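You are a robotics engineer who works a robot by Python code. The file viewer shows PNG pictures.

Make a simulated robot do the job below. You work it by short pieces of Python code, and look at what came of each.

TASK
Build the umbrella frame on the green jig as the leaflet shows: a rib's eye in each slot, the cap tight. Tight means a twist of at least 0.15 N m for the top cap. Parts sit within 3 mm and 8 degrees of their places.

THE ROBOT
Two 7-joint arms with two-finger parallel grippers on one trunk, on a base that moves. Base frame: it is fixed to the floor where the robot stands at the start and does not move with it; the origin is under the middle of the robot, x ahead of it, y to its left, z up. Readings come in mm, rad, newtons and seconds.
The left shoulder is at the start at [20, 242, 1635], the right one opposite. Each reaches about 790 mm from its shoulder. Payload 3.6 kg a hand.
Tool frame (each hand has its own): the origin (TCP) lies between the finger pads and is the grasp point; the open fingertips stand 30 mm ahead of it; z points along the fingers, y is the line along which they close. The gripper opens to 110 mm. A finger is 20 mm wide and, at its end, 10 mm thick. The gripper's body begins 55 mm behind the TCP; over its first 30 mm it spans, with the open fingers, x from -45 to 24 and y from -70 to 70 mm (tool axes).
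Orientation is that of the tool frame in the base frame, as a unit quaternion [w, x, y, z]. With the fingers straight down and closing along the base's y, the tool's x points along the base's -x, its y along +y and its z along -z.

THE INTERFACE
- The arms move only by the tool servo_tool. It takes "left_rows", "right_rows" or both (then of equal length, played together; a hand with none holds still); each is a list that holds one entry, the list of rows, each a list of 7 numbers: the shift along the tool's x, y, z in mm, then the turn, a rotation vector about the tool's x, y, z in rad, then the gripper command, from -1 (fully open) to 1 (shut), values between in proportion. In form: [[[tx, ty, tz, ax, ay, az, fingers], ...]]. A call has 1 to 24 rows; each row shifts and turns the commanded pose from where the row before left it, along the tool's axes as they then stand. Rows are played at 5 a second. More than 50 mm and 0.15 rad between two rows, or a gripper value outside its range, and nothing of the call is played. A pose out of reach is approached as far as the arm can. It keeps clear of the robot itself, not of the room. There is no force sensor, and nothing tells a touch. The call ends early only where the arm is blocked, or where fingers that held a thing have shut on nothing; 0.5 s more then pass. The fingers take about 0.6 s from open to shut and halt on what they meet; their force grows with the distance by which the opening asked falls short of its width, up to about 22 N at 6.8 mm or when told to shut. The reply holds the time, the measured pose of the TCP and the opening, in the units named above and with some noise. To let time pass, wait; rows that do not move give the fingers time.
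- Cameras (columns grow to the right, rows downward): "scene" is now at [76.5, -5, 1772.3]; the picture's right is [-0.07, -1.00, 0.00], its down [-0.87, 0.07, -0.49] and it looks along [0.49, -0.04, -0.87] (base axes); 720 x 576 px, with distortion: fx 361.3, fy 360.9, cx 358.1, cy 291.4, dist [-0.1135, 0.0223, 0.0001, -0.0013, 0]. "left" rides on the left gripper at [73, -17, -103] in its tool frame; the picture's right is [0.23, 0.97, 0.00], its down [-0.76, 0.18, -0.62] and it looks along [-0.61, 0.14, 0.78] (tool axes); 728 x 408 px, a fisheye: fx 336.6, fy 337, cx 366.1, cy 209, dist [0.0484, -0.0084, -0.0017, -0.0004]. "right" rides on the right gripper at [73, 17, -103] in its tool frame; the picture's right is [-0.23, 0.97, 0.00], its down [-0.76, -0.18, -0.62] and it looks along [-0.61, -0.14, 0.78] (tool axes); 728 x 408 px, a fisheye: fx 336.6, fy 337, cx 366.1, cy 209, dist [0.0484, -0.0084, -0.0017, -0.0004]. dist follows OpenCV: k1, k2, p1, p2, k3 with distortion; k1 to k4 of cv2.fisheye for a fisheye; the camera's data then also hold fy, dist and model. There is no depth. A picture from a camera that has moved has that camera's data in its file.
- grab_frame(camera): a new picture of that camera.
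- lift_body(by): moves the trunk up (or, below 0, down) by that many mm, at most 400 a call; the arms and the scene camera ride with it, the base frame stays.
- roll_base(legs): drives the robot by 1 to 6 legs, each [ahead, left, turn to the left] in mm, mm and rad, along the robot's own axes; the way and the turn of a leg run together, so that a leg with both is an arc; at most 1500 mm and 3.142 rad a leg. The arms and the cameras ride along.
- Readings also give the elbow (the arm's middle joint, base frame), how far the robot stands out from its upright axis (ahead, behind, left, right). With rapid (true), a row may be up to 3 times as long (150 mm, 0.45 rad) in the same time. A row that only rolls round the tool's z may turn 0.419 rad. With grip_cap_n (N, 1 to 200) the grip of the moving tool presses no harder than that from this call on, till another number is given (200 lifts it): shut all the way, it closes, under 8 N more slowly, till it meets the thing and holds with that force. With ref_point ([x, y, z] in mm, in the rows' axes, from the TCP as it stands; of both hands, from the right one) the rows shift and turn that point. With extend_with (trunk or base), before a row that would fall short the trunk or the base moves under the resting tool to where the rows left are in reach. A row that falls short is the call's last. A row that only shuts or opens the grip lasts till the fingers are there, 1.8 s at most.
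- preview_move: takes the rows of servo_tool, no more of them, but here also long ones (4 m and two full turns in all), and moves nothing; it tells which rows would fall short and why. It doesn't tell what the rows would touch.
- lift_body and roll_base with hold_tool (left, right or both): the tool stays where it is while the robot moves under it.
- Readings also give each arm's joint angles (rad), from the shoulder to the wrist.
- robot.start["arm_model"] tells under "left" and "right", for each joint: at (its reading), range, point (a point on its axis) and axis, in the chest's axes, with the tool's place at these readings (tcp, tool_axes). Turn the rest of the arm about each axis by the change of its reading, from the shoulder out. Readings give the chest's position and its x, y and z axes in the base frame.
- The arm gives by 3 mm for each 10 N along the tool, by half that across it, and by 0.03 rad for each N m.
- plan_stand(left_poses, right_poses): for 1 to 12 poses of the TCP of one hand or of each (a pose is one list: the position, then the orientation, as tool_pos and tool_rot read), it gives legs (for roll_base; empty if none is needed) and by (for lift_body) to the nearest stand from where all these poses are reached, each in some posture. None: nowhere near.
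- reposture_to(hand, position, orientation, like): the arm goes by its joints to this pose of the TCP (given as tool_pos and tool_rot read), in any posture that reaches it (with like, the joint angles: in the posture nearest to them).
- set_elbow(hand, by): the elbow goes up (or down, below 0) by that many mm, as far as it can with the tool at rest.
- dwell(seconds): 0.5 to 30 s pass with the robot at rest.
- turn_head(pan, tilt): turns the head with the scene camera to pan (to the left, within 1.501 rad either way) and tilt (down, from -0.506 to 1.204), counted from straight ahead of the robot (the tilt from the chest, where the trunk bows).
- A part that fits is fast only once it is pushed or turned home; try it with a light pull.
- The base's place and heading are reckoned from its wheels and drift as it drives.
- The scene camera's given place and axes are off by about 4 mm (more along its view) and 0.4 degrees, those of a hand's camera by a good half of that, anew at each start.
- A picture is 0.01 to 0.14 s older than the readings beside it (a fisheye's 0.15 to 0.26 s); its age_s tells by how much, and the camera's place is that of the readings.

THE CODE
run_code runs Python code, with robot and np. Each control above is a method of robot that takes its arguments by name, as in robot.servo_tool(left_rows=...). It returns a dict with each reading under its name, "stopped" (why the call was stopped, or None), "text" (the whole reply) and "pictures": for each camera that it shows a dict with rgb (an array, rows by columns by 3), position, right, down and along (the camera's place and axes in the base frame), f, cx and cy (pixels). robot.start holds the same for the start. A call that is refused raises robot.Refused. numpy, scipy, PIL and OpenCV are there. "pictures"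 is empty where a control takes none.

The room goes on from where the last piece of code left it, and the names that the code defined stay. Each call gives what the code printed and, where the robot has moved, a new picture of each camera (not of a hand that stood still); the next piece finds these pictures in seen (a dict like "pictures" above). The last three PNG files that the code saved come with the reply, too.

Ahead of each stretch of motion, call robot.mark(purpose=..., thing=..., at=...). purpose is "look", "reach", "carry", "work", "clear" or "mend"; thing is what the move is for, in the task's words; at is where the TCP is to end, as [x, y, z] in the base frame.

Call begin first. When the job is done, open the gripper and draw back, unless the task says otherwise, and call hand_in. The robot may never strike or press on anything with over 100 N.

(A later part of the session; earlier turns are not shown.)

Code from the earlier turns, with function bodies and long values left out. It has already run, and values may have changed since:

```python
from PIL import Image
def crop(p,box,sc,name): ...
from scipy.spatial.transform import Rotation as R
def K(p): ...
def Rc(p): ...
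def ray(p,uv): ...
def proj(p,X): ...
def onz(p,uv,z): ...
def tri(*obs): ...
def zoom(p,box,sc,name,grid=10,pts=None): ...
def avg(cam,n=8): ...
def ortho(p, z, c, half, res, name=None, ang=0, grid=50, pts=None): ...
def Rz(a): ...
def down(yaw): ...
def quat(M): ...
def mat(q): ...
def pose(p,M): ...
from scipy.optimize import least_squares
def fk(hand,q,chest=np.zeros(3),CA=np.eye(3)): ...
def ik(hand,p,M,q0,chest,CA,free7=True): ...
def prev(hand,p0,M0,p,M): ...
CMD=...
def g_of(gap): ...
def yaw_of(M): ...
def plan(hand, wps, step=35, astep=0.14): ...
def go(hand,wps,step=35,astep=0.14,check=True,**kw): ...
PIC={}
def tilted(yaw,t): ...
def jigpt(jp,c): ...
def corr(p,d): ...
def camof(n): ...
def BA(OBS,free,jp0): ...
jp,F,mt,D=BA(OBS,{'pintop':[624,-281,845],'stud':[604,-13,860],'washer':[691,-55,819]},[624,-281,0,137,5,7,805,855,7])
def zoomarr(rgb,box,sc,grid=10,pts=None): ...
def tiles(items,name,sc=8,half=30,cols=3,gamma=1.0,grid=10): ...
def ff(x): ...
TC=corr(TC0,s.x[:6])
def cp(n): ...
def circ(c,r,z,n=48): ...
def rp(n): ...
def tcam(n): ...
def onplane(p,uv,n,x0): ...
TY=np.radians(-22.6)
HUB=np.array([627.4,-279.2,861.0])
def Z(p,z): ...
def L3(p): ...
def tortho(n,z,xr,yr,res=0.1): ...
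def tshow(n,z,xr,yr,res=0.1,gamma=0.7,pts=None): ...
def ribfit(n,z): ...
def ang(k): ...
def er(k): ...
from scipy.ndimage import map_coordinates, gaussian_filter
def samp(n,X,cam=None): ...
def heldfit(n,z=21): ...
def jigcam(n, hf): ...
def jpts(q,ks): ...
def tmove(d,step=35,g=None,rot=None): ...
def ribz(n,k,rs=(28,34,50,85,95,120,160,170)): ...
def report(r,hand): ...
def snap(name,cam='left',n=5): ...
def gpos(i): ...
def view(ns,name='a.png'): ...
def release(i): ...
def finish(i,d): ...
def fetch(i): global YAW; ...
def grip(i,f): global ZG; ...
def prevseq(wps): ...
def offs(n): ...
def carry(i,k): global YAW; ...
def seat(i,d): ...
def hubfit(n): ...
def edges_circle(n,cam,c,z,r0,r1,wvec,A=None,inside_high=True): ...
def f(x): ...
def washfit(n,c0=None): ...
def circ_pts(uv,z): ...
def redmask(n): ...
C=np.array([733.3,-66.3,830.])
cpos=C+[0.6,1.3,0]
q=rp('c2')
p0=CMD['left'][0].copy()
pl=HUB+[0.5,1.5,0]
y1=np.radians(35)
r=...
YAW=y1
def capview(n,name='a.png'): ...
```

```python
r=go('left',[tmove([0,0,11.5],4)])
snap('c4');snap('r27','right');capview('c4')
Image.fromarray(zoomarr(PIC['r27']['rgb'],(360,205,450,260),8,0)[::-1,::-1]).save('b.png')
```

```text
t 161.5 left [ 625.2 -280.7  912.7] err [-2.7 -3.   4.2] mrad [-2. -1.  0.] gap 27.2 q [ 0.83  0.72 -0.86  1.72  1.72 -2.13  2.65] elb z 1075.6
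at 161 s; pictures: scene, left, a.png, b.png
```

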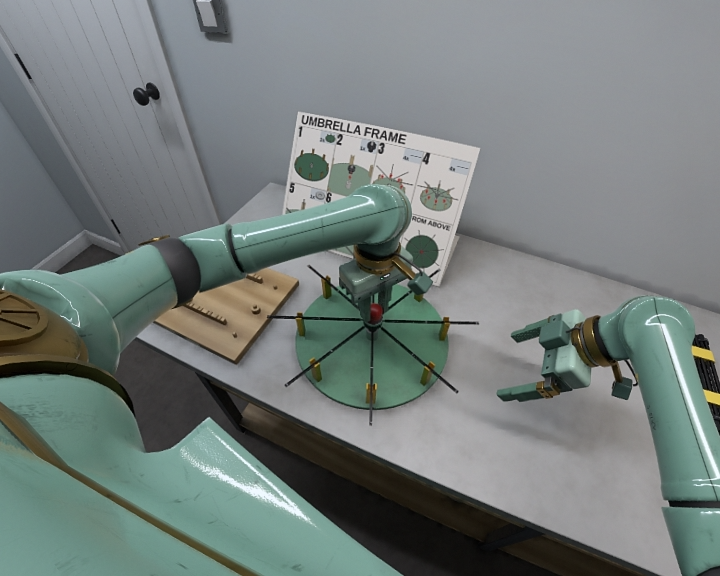

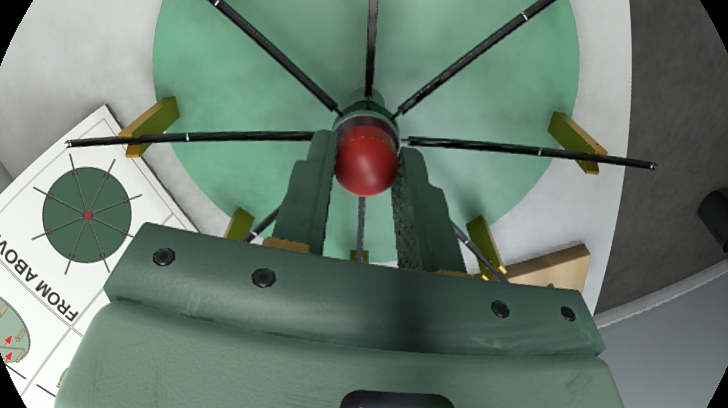

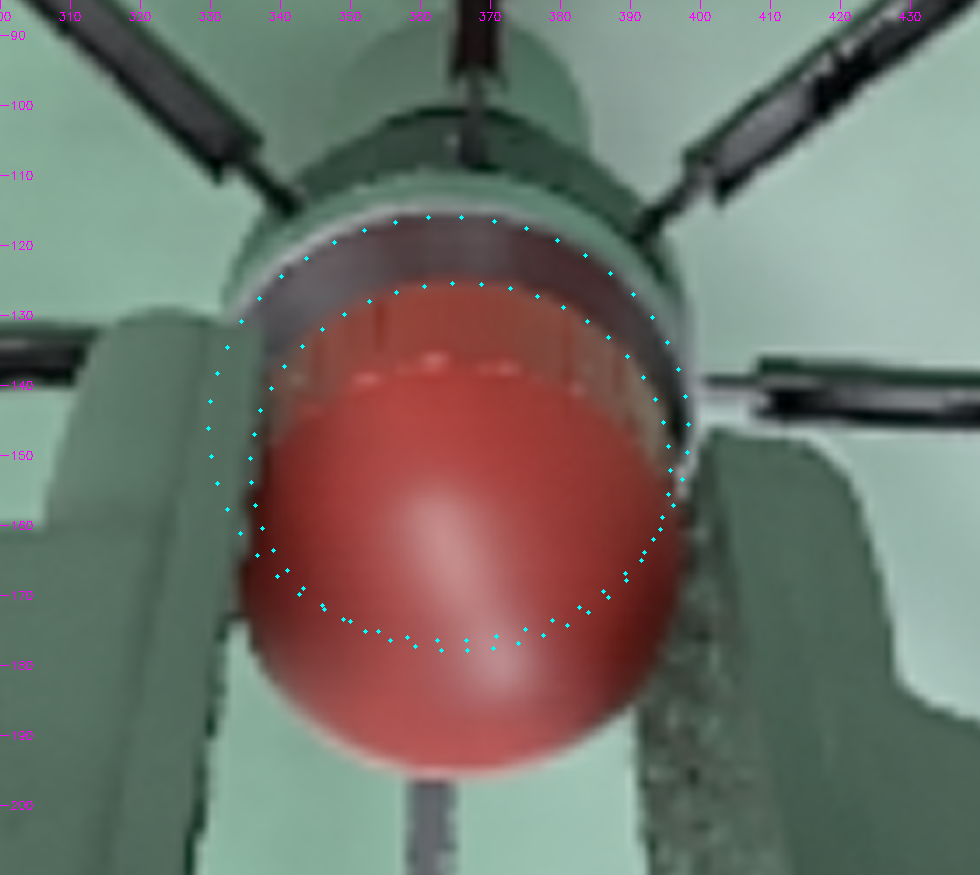

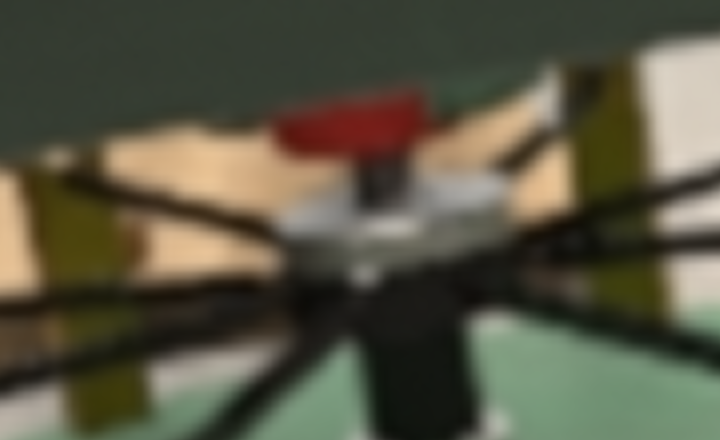

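```python
p,M,_=CMD['left']
r=go('left',[(p+M@[-1.7,0,0],None,None),(p+M@[-1.7,0,3],None,None,1.6)])
snap('c5');snap('r28','right');capview('c5')
Image.fromarray(zoomarr(PIC['r28']['rgb'],(360,205,450,260),8,0)[::-1,::-1]).save('b.png')
```

```text
t 162.5 left [ 626.  -279.6  908.9] err [-3.29 -2.88  3.4 ] mrad [-1.  4. -2.] gap 27.4 q [ 0.82  0.72 -0.86  1.71  1.71 -2.12  2.64] elb z 1074.2
at 162 s; pictures: scene, left, a.png, b.png
```

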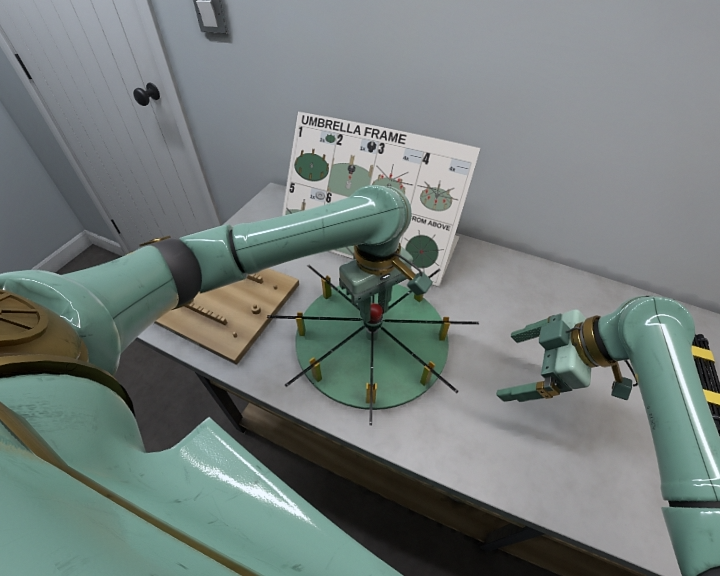

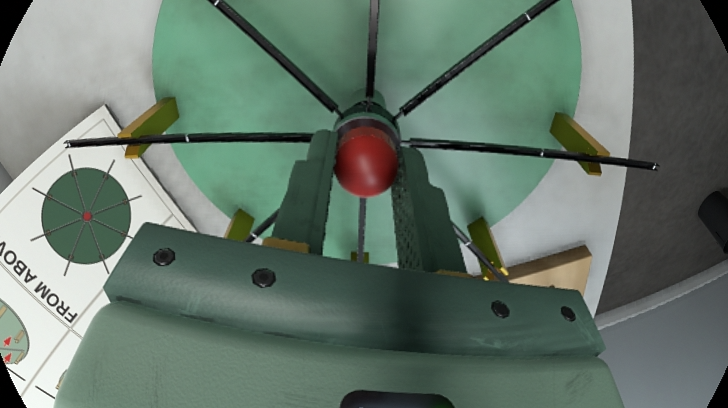

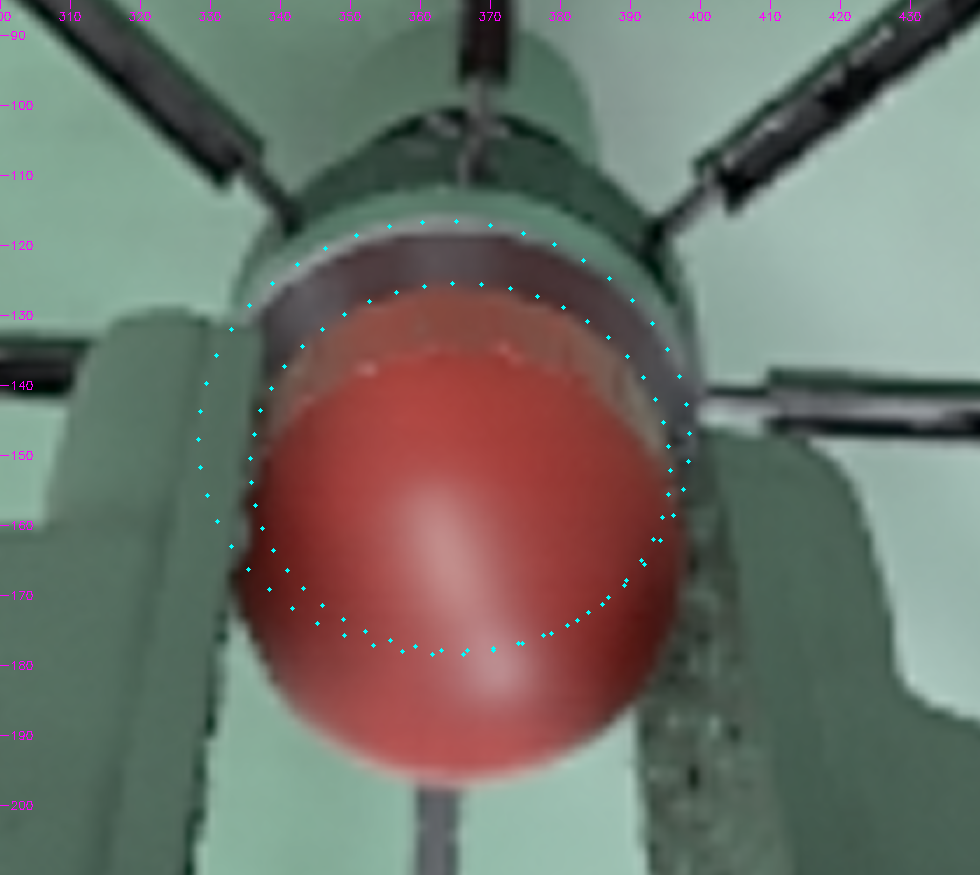

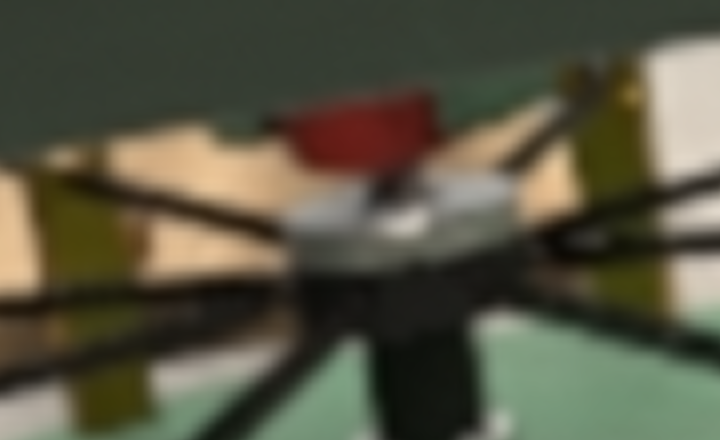

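```python
tiles([(PIC[n],(365,152)) for n in ['c4','c5']],'a.png',7,46,2,0.6)
def jigpose(n,init=None):
    # fit tool-frame pose of the rib star and disc rim: centre xyz and yaw
    p=PIC[n];c=p['tM'].T@(HUB-p['tp']);M=p['tM'].T.copy()
    for it in range(3):
        obs=[]
        for k in range(8):
            for rr in np.arange(30,125,4.):
                ts=np.arange(-7,7,0.1);e=er(k);t=np.array([-e[1],e[0],0])
                X=c+((rr*e+[0,0,-2.5])[None]+ts[:,None]*t)@M.T;v=samp(n,X)
                if np.isnan(v).any(): continue
                g=v@[-.5,1,-.5]+0.3*v[:,1];a,b=np.median(g[:15]),np.median(g[-15:])
                if min(v[:15,1].mean(),v[-15:,1].mean())<115 or abs(a-b)>12: continue
                m=np.nonzero(g<((a+b)/2+g.min())/2)[0]
                if len(m) and 3<ts[m[-1]]-ts[m[0]]<7 and a-g.min()>25: obs.append((0,k,proj(TC,(X[m[0]]+X[m[-1]])/2)))
        for a_ in np.radians(np.arange(0,360,2.)):
            rs=np.arange(142,158,0.1);X=c+(np.c_[rs*np.cos(a_),rs*np.sin(a_),np.full(len(rs),-52.)])@M.T;v=samp(n,X)
            if np.isnan(v).any(): continue
            g=v@[-.5,1,-.5];a,b=np.median(g[:25]),np.median(g[-25:])
            if a>20 and abs(b)<6 and v[:,1].min()>110 and v[:25,2].min()>90: obs.append((1,0,proj(TC,X[np.nonzero(g>(a+b)/2)[0][-1]])))
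        uv=np.array([o[2] for o in obs]);d=ray(TC,uv);ty=np.array([o[0] for o in obs]);ks=np.array([o[1] for o in obs])
        def f(x):
            MM=M@R.from_rotvec(x[3:6]/1000).as_matrix();o=MM.T@(TC['position']-c-x[:3]);dd=d@MM
            X=o+dd*((np.where(ty==0,-2.5,-52.)-o[2])/dd[:,2])[:,None];A=jp[2]+ks*np.pi/4
            return np.r_[np.where(ty==0,-X[:,0]*np.sin(A)+X[:,1]*np.cos(A),np.hypot(X[:,0],X[:,1])-RD)/0.3,x[3:5]/0.7]
        s=least_squares(f,np.zeros(6),loss='soft_l1');c=c+s.x[:3];M=M@R.from_rotvec(s.x[3:6]/1000).as_matrix()
    w=R.from_matrix(p['tM']@M).as_rotvec()
    print(n,'hub top in tool',c,'by readings',p['tM'].T@(HUB-p['tp']),'jig turn deg',np.degrees(w).round(2),(ty==0).sum(),(ty==1).sum(),np.median(abs(s.fun)).round(2));return c,w
RD=150.
for n in ['w4','w5','w6','w7','c3','c4','c5']: jigpose(n)
```

```text
w4 hub top in tool [-0.82 -0.17 59.87] by readings [-0.27 -0.21 57.8 ] jig turn deg [ 0.18 -0.   -0.38] 82 66 0.34
w5 hub top in tool [-0.46 -0.65 45.18] by readings [ 1.85 -0.64 43.2 ] jig turn deg [ 0.43  0.04 -0.26] 81 57 0.32
w6 hub top in tool [-0.89 -0.41 34.48] by readings [ 0.9   0.48 33.31] jig turn deg [ 0.29 -0.29 -0.22] 80 50 0.32
w7 hub top in tool [-0.28 -1.35 63.18] by readings [ 1.13 -0.63 62.61] jig turn deg [ 0.53  0.21 -0.21] 85 71 0.32
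c3 hub top in tool [-1.63  0.72 62.3 ] by readings [-0.17  0.35 61.6 ] jig turn deg [-0.14  0.    0.32] 81 67 0.33
c4 hub top in tool [-3.23  0.68 53.25] by readings [-2.69  0.06 51.7 ] jig turn deg [-0.34  0.02 -0.23] 79 57 0.33
c5 hub top in tool [-3.06  1.2  51.58] by readings [-1.56 -0.53 47.89] jig turn deg [-0.2   0.29 -0.32] 74 56 0.36
at 162 s; pictures: a.png
```

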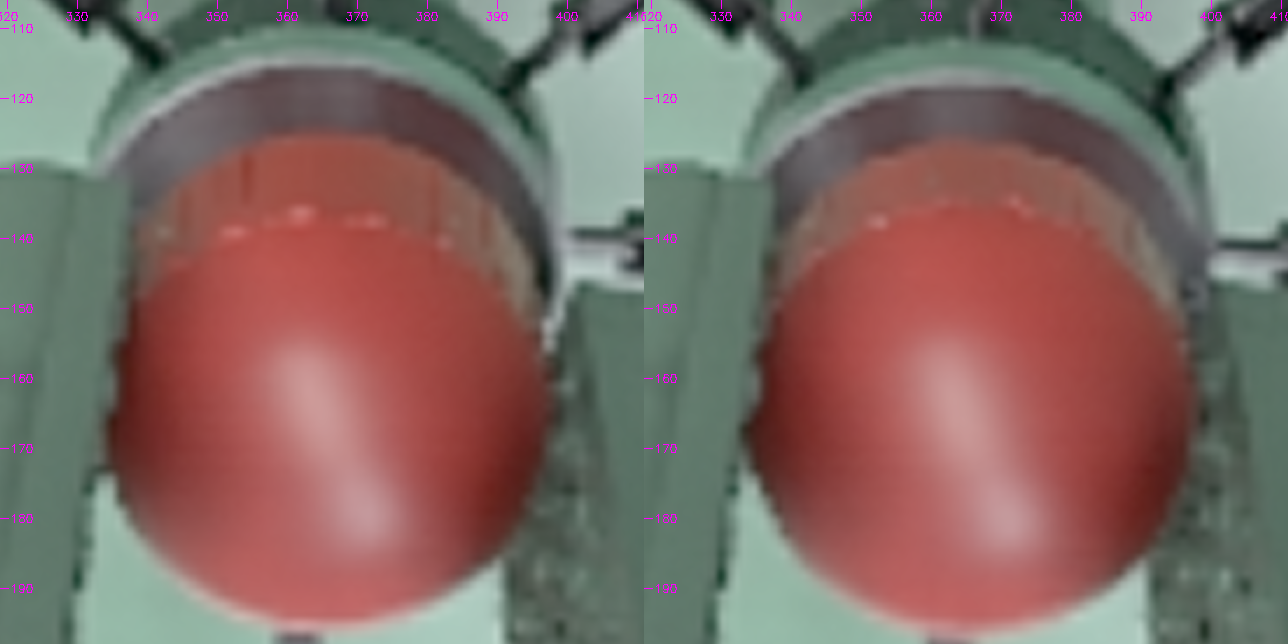

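```python
robot.mark(purpose='mend',thing='top cap: centre it on the stud',at=[628,-278,906])
p,M,_=CMD['left']
r=go('left',[(p+M@[0,0,-6.5],None,None),(p+M@[-0.8,0.8,-6.5],None,None)])
snap('c6');c,w=jigpose('c6');snap('r29','right')
tiles([(PIC[n],(365,152)) for n in ['c4','c6']],'a.png',7,46,2,0.6)
Image.fromarray(zoomarr(PIC['r29']['rgb'],(360,205,450,260),8,0)[::-1,::-1]).save('b.png')
```

```text
t 163.1 left [ 627.2 -277.7  912.7] err [-2.29 -2.09  0.7 ] mrad [-6.  5.  0.] gap 27.1 q [ 0.83  0.73 -0.86  1.72  1.73 -2.12  2.64] elb z 1075.3 
c6 hub top in tool [-1.3   0.58 51.  ] by readings [ 0.34 -1.24 51.71] jig turn deg [-0.48  0.19 -0.15] 78 58 0.34
at 163 s; pictures: scene, left, a.png, b.png
```

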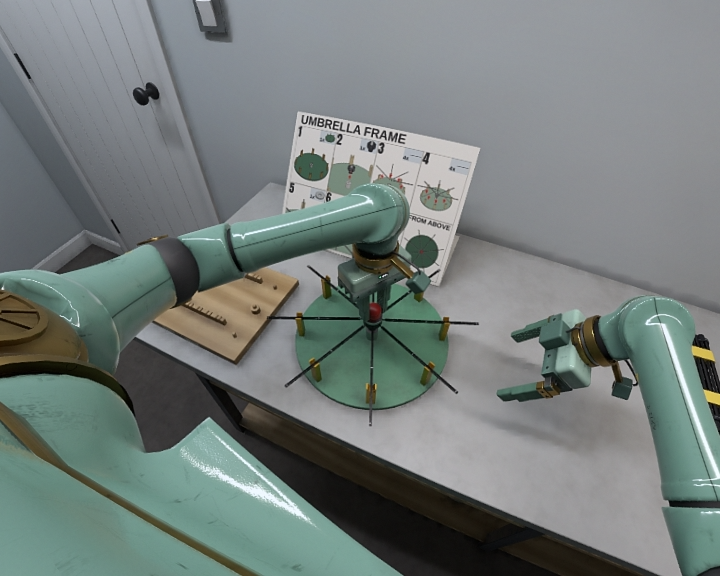

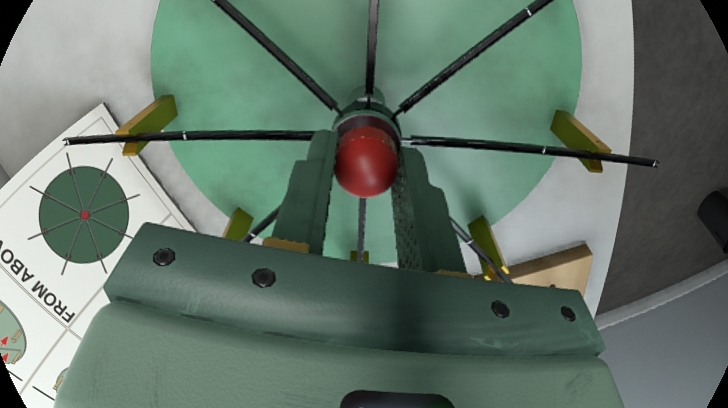

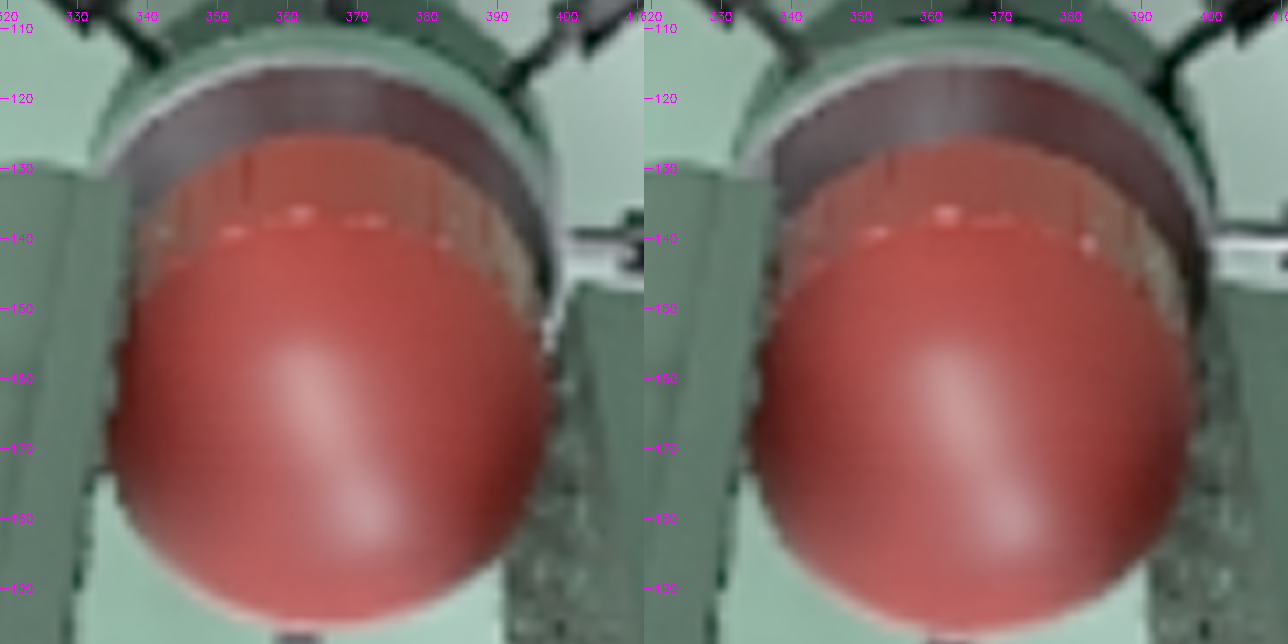

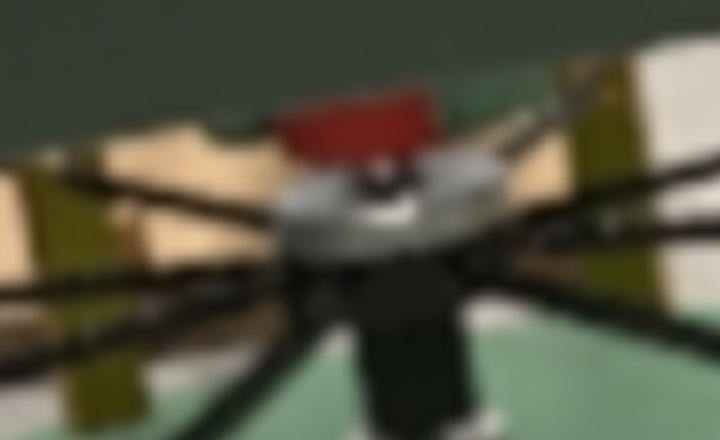

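```python
def shift(n0,n1,c,hw,hh=None):
    hh=hh or hw;x,y=c
    a=PIC[n0]['rgb'].mean(2).astype(np.float32);b=PIC[n1]['rgb'].mean(2).astype(np.float32)
    yy,xx=np.mgrid[y-hh:y+hh+1,x-hw:x+hw+1];t=a[yy,xx];t=(t-t.mean())/t.std()
    def f(d):
        v=map_coordinates(b,[yy+d[1],xx+d[0]],order=1);return ((v-v.mean())/v.std()-t).ravel()
    d0=min(((dx+.01,dy+.01) for dx in range(-4,5) for dy in range(-4,5)),key=lambda d:(f(d)**2).sum())
    return least_squares(f,d0).x.round(2)
RP={'leaflet':((265,256),6),'table edge':((575,135),18),'post5 foot':((438,126),11),'post6 foot':((318,152),11),'post7 foot':((278,195),7),'post1 foot':((371,220),7),'pedestal foot':((394,187),11),'hub stem':((397,208),9)}
for n in ['r27','r28','r29']:
    print(n,{k:tuple(map(float,shift('r26',n,*v))) for k,v in RP.items()})
Image.fromarray(np.vstack([zoomarr(PIC[n]['rgb'],(250,105,530,265),3.6,0)[::-1,::-1] for n in ['r26','r29']])).save('b.png')
```

```text
r27 {'leaflet': (0.05, -0.38), 'table edge': (-0.33, 0.0), 'post5 foot': (0.07, 0.02), 'post6 foot': (-0.14, -0.17), 'post7 foot': (0.08, -0.25), 'post1 foot': (-0.21, -0.34), 'pedestal foot': (-0.14, -0.15), 'hub stem': (-0.33, -0.24)}
r28 {'leaflet': (-0.51, -0.37), 'table edge': (-0.87, 0.03), 'post5 foot': (-1.05, 0.03), 'post6 foot': (-0.9, -0.14), 'post7 foot': (-0.57, -0.4), 'post1 foot': (-0.4, -0.11), 'pedestal foot': (-0.86, -0.16), 'hub stem': (-0.88, -0.11)}
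r29 {'leaflet': (0.21, -0.06), 'table edge': (0.09, -0.03), 'post5 foot': (0.5, 0.06), 'post6 foot': (0.3, 0.15), 'post7 foot': (0.13, -0.87), 'post1 foot': (0.63, 1.24), 'pedestal foot': (0.19, 0.07), 'hub stem': (0.25, 0.8)}
at 163 s; pictures: b.png
```

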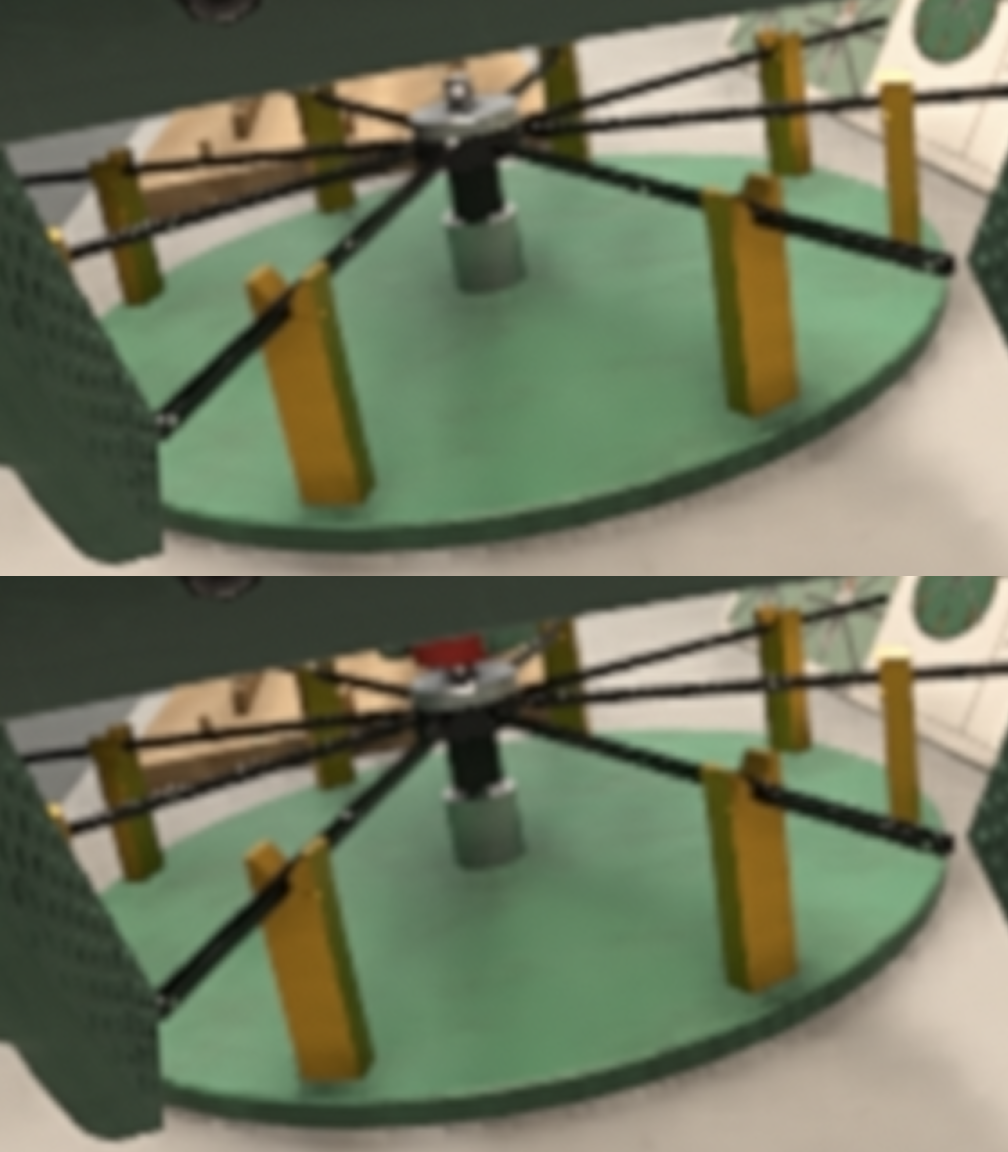

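```python
robot.mark(purpose='work',thing='screw the top cap on, clockwise',at=[627.3,-278.5,903])
p0=CMD['left'][0].copy()+[0.2,0,0]
r=go('left',[(Z(p0,907.5),None,None,2.5),(Z(p0,906.5),('dyaw',-np.pi/2),None)],astep=0.148);YAW-=np.pi/2
snap('c7');c,w=jigpose('c7');snap('r30','right')
print({k:tuple(map(float,shift('r26','r30',*v))) for k,v in RP.items()})
tiles([(PIC[n],(365,152)) for n in ['c6','c7']],'a.png',7,46,2,0.6)
Image.fromarray(np.hstack([zoomarr(PIC[n]['rgb'],(370,195,430,260),8,0)[::-1,::-1] for n in ['r26','r30']])).save('b.png')
```

```text
t 166.1 left [ 628.7 -278.4  908. ] err [-0.99 -2.79  1.5 ] mrad [-11.   6.  -3.] gap 27.1 q [ 0.76  0.68 -0.76  1.72  1.7  -2.19  1.06] elb z 1062.4 
c7 hub top in tool [-0.07 -0.05 48.23] by readings [ 0.35 -1.02 47.01] jig turn deg [ 0.08  0.22 -1.  ] 80 59 0.5
{'leaflet': (0.21, -0.14), 'table edge': (-0.18, -0.0), 'post5 foot': (0.06, 0.05), 'post6 foot': (0.02, 0.05), 'post7 foot': (0.15, -0.11), 'post1 foot': (0.04, -0.15), 'pedestal foot': (-0.12, -0.07), 'hub stem': (0.11, -0.1)}
at 166 s; pictures: scene, left, a.png, b.png
```

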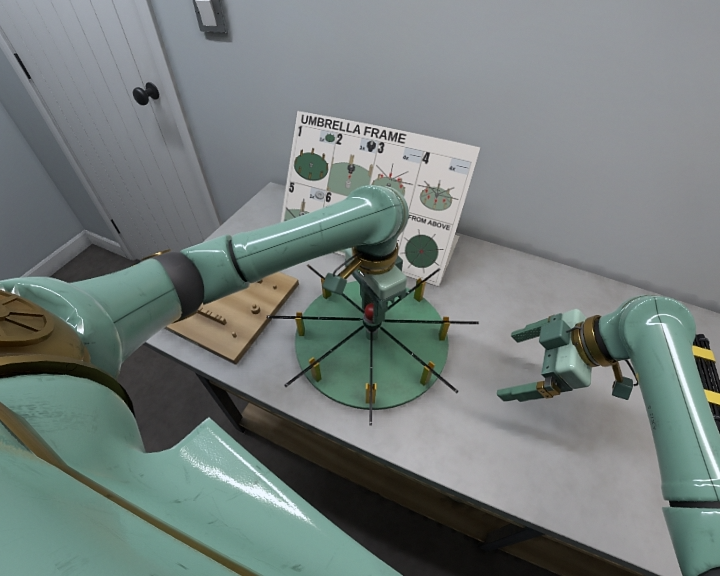

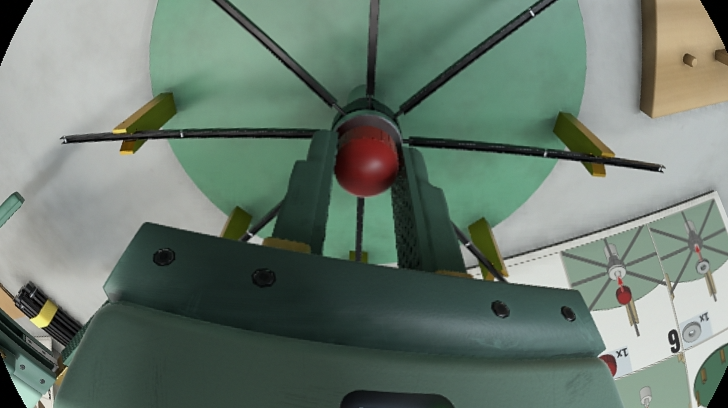

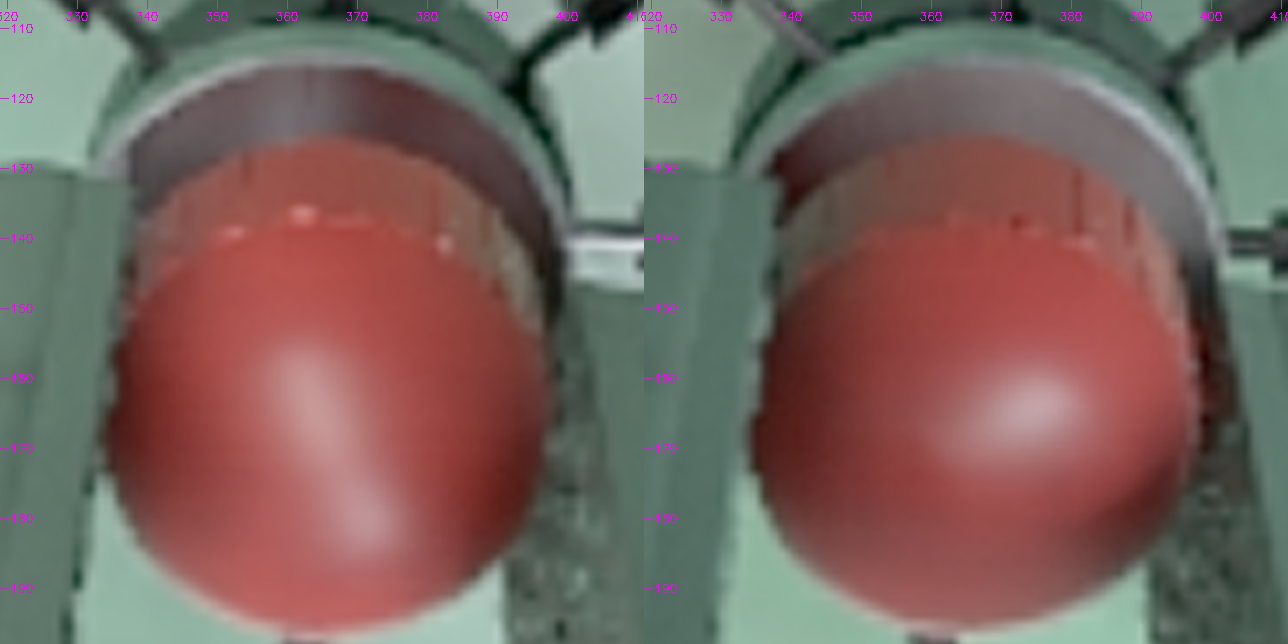

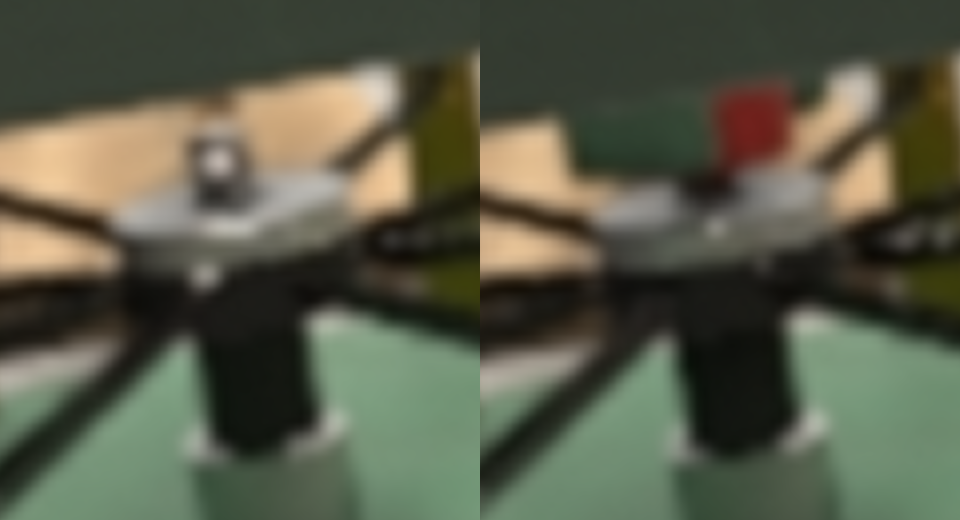

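```python
def capcheck(n,rn,prevn):
    snap(n);c,w=jigpose(n);snap(rn,'right')
    print({k:tuple(map(float,shift('r26',rn,*v))) for k,v in RP.items()})
    tiles([(PIC[m],(365,152)) for m in [prevn,n]],'a.png',7,46,2,0.6)
    Image.fromarray(np.hstack([zoomarr(PIC[m]['rgb'],(370,195,430,260),8,0)[::-1,::-1] for m in ['r26',rn]])).save('b.png')
    return c,w
r=go('left',[(Z(p0,904.8),('dyaw',-np.radians(135)),None)],astep=0.148);YAW-=np.radians(135)
c,w=capcheck('c8','r31','c7')
```

```text
t 169.7 left [ 627.6 -278.6  907.7] err [-2.09 -2.99  2.9 ] mrad [-9.  7.  0.] gap 27.1 q [ 0.7   0.62 -0.65  1.71  1.7  -2.3  -1.28] elb z 1043.2 
c8 hub top in tool [-1.97  0.41 47.75] by readings [ 0.15  0.14 46.7 ] jig turn deg [-0.16  0.11 -3.41] 93 56 0.35
{'leaflet': (-0.2, -0.43), 'table edge': (-0.59, 0.0), 'post5 foot': (-0.53, 0.09), 'post6 foot': (-0.46, -0.02), 'post7 foot': (-0.18, -0.52), 'post1 foot': (-0.3, -0.08), 'pedestal foot': (-0.75, -0.13), 'hub stem': (-0.36, -0.15)}
at 170 s; pictures: scene, left, a.png, b.png
```

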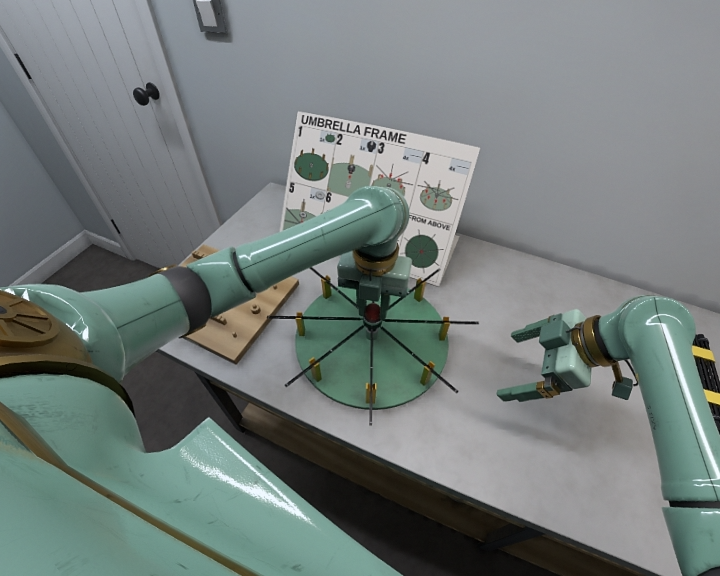

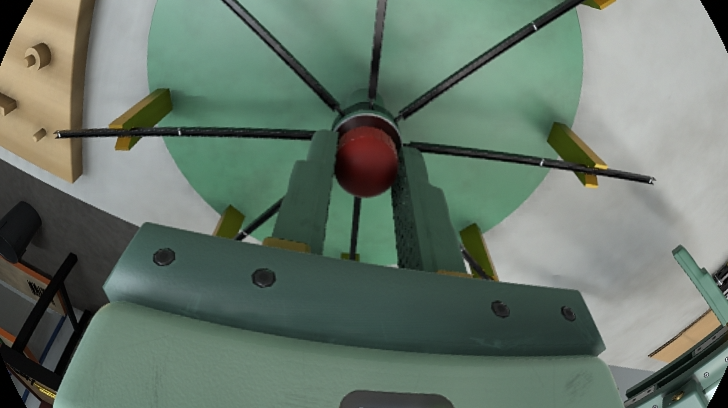

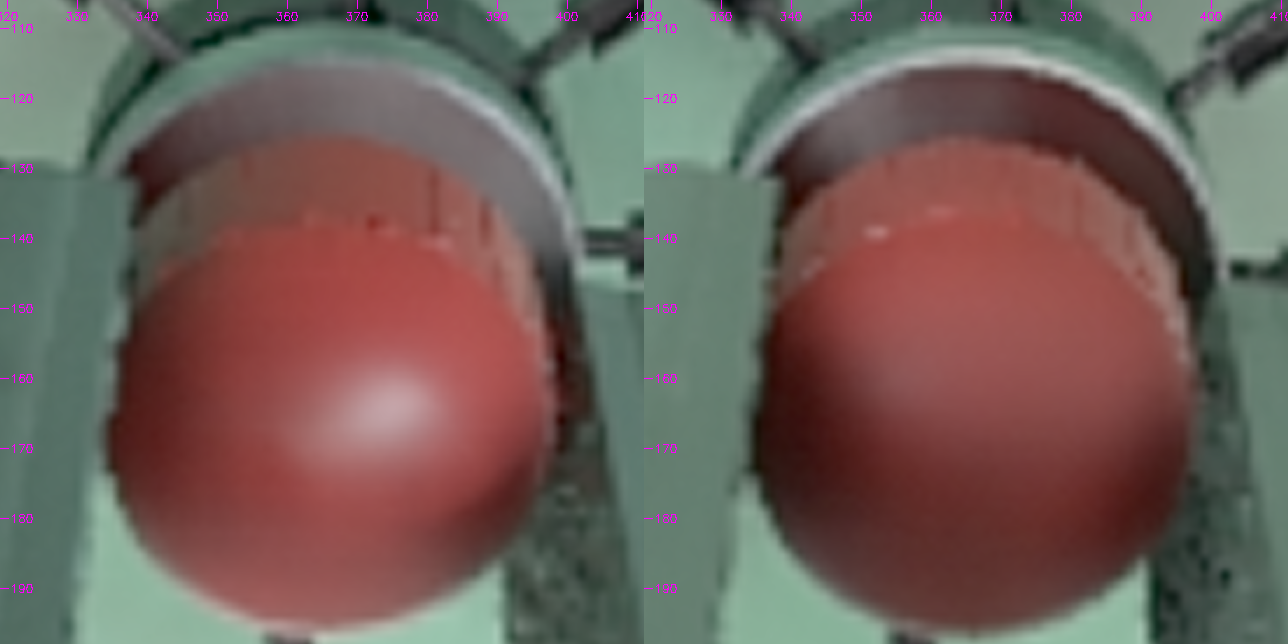

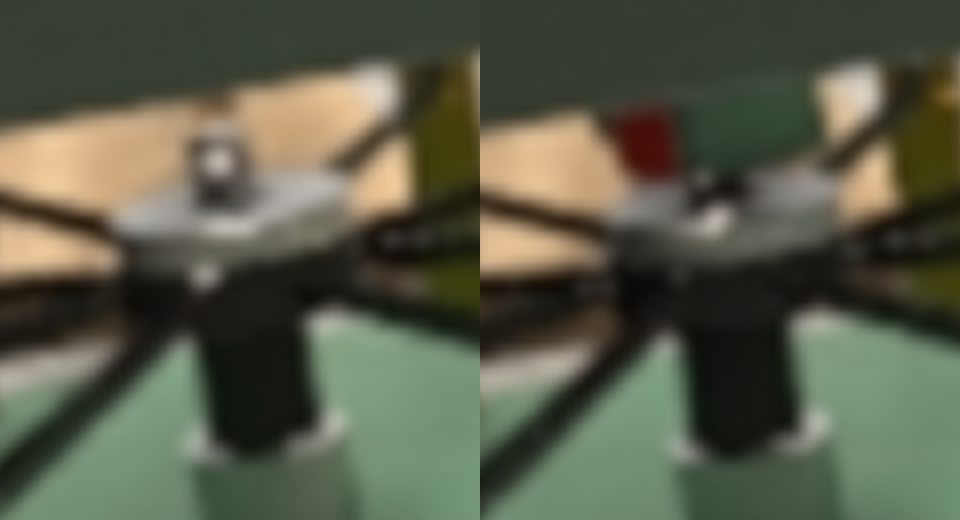

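```python
aR=ang(0)-np.radians(112.5);eR=np.array([np.cos(aR),np.sin(aR),0]);MR2=tilted(aR+np.pi,np.radians(28))
robot.mark(purpose='reach',thing='green jig (to steady it)',at=L3(Z(HUB+142*eR,839)))
r=go('right',[(Z(HUB+180*eR,903),MR2,1.0,22),(Z(HUB+146*eR,856),None,None,22),(Z(HUB+142*eR,843),None,None,7)])
r=robot.dwell(seconds=0.5);report(r,'right');snap('r32','right');snap('s32','scene')
r=go('right',[(Z(HUB+142*eR,835.5),None,None,3)])
r=robot.dwell(seconds=0.5);report(r,'right');report(r,'left');snap('r33','right');snap('s33','scene');snap('c9');c,w=jigpose('c9')
zoom(PIC['s33'],(270,250,560,440),4,'a.png')
```

```text
t 171.9 right [ 571.9 -409.9  844.3] err [-2.47  1.03  1.3 ] mrad [-0.  0.  5.] gap 0.0 q [ 0.89 -0.24 -0.79  0.77  1.29 -1.53 -0.68] elb z 1052.3 
t 172.4 right [ 571.7 -409.9  844.2] err [-2.67  1.03  1.2 ] mrad [-2. -1.  4.] gap 0.0 q [ 0.89 -0.24 -0.79  0.78  1.29 -1.53 -0.68] elb z 1052.3 
t 173.1 right [ 572.4 -411.5  842.2] err [-1.97 -0.57  6.7 ] mrad [ 1. -2.  5.] gap 0.0 q [ 0.89 -0.24 -0.79  0.75  1.29 -1.52 -0.7 ] elb z 1055.7 
t 173.6 right [ 572.4 -411.5  842.2] err [-1.97 -0.57  6.7 ] mrad [ 4. -2.  6.] gap 0.0 q [ 0.89 -0.24 -0.78  0.75  1.29 -1.52 -0.7 ] elb z 1054.1 
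t 173.6 left [ 627.2 -278.7  907.7] err [-2.49 -3.09  2.9 ] mrad [-2. -4. -6.] gap 27.1 q [ 0.69  0.61 -0.64  1.71  1.68 -2.31 -1.28] elb z 1042.7 
c9 hub top in tool [-1.97  0.46 47.72] by readings [ 0.09  0.38 46.7 ] jig turn deg [ 0.32 -0.27 -0.26] 80 42 0.31
at 174 s; pictures: scene, right, a.png
```

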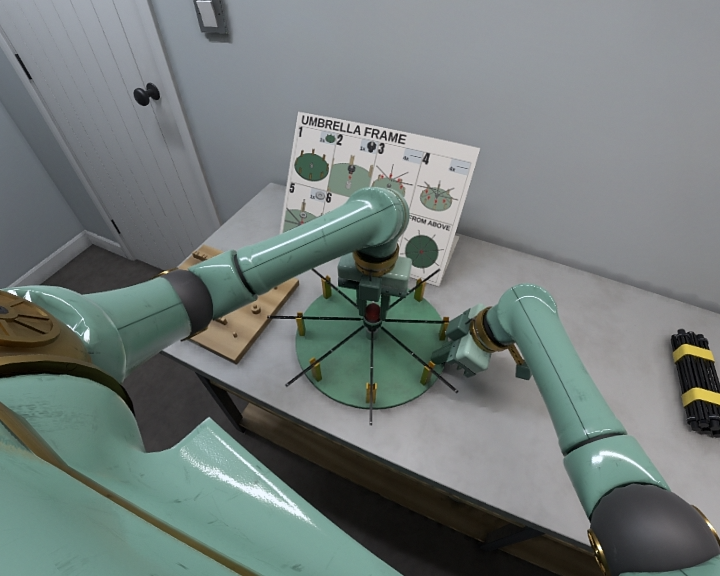

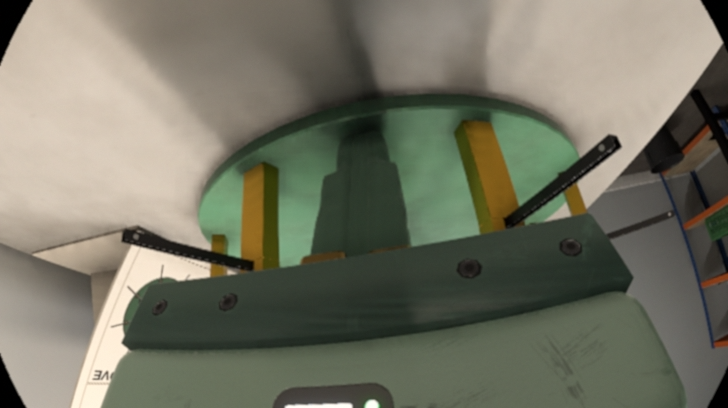

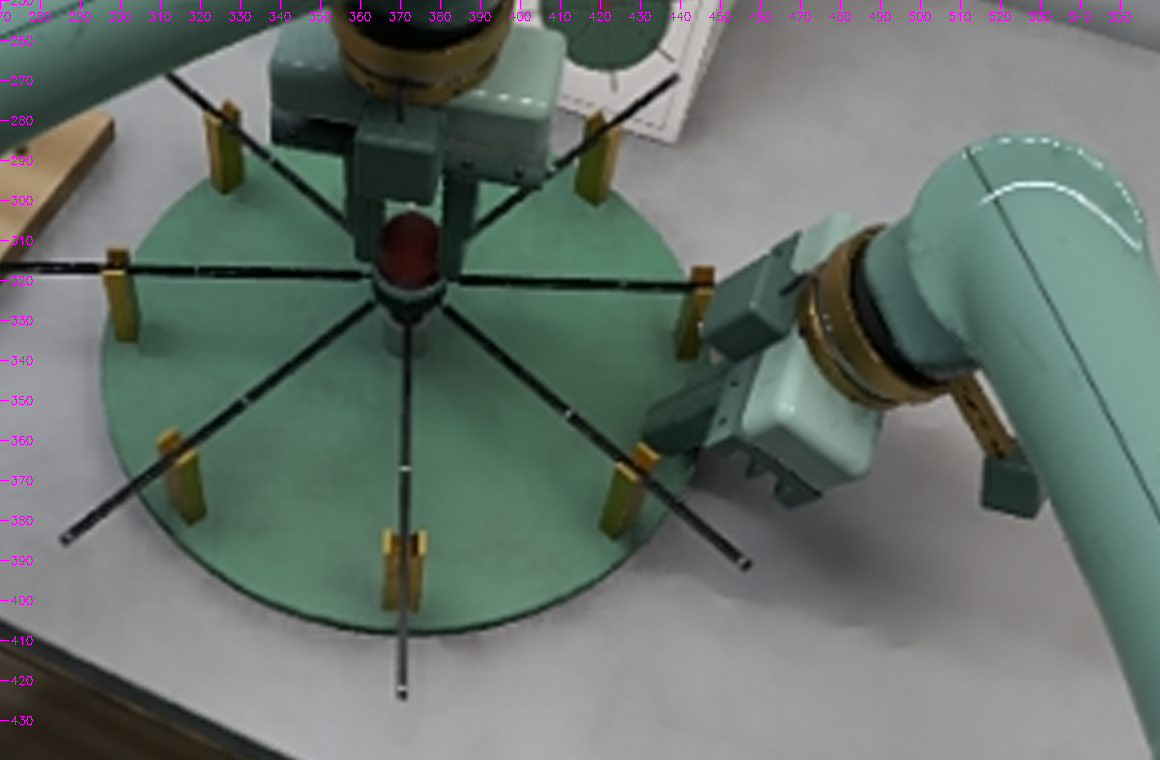

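```python
def roll(a,astep=0.3):
    global YAW
    r=go('left',[(None,('dyaw',a),None)],astep=astep);YAW+=a;return r
def look(n,prevn=None,name='a.png'):
    r=robot.dwell(seconds=0.5);report(r,'left');snap(n);c,w=jigpose(n);print('right z',r['right_tool_pos'])
    if prevn: tiles([(PIC[m],(365,152)) for m in [prevn,n]],name,7,46,2,0.6)
    return c,w
roll(-1.45);c,w=look('c10','c9')
pc=np.array([629.0,-276.5,0])
go('left',[(Z(pc,906),None,g_of(40))])
roll(5.4,0.41);c,w=look('c11','c10','b.png')
```

```text
t 175.1 left [ 626.9 -278.4  906.7] err [-2.79 -2.79  1.9 ] mrad [  0.   3. -10.] gap 27.1 q [ 0.66  0.57 -0.58  1.71  1.69 -2.39 -2.72] elb z 1029.4 
t 175.6 left [ 626.8 -278.4  906.7] err [-2.89 -2.79  1.9 ] mrad [ 1.  1. -7.] gap 27.1 q [ 0.66  0.57 -0.58  1.71  1.69 -2.39 -2.71] elb z 1029.4 
c10 hub top in tool [-0.22  0.52 47.13] by readings [ 0.82 -0.71 45.7 ] jig turn deg [-0.12 -0.24 -0.48] 91 56 0.39
right z [572.5, -411.5, 842.2]
t 176.7 left [ 625.7 -278.6  908.2] err [-3.3 -2.1  2.2] mrad [ 3. -0. -7.] gap 40.2 q [ 0.66  0.57 -0.58  1.71  1.69 -2.39 -2.71] elb z 1029.4 
t 180.0 left [ 628.9 -277.4  907.9] err [-0.1 -0.9  1.9] mrad [-1.  4. -1.] gap 40.2 q [ 0.82  0.71 -0.85  1.71  1.71 -2.12  2.65] elb z 1073.7 
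t 180.5 left [ 628.9 -277.2  907.7] err [-0.1 -0.7  1.7] mrad [-1.  2. -6.] gap 40.2 q [ 0.82  0.71 -0.85  1.71  1.71 -2.12  2.65] elb z 1073.7 
c11 hub top in tool [-0.13  0.98 47.7 ] by readings [ 2.3  -0.77 46.7 ] jig turn deg [-0.22  0.08 -0.5 ] 63 58 0.43
right z [572.5, -411.5, 842.2]
at 180 s; pictures: scene, left, a.png, b.png
```

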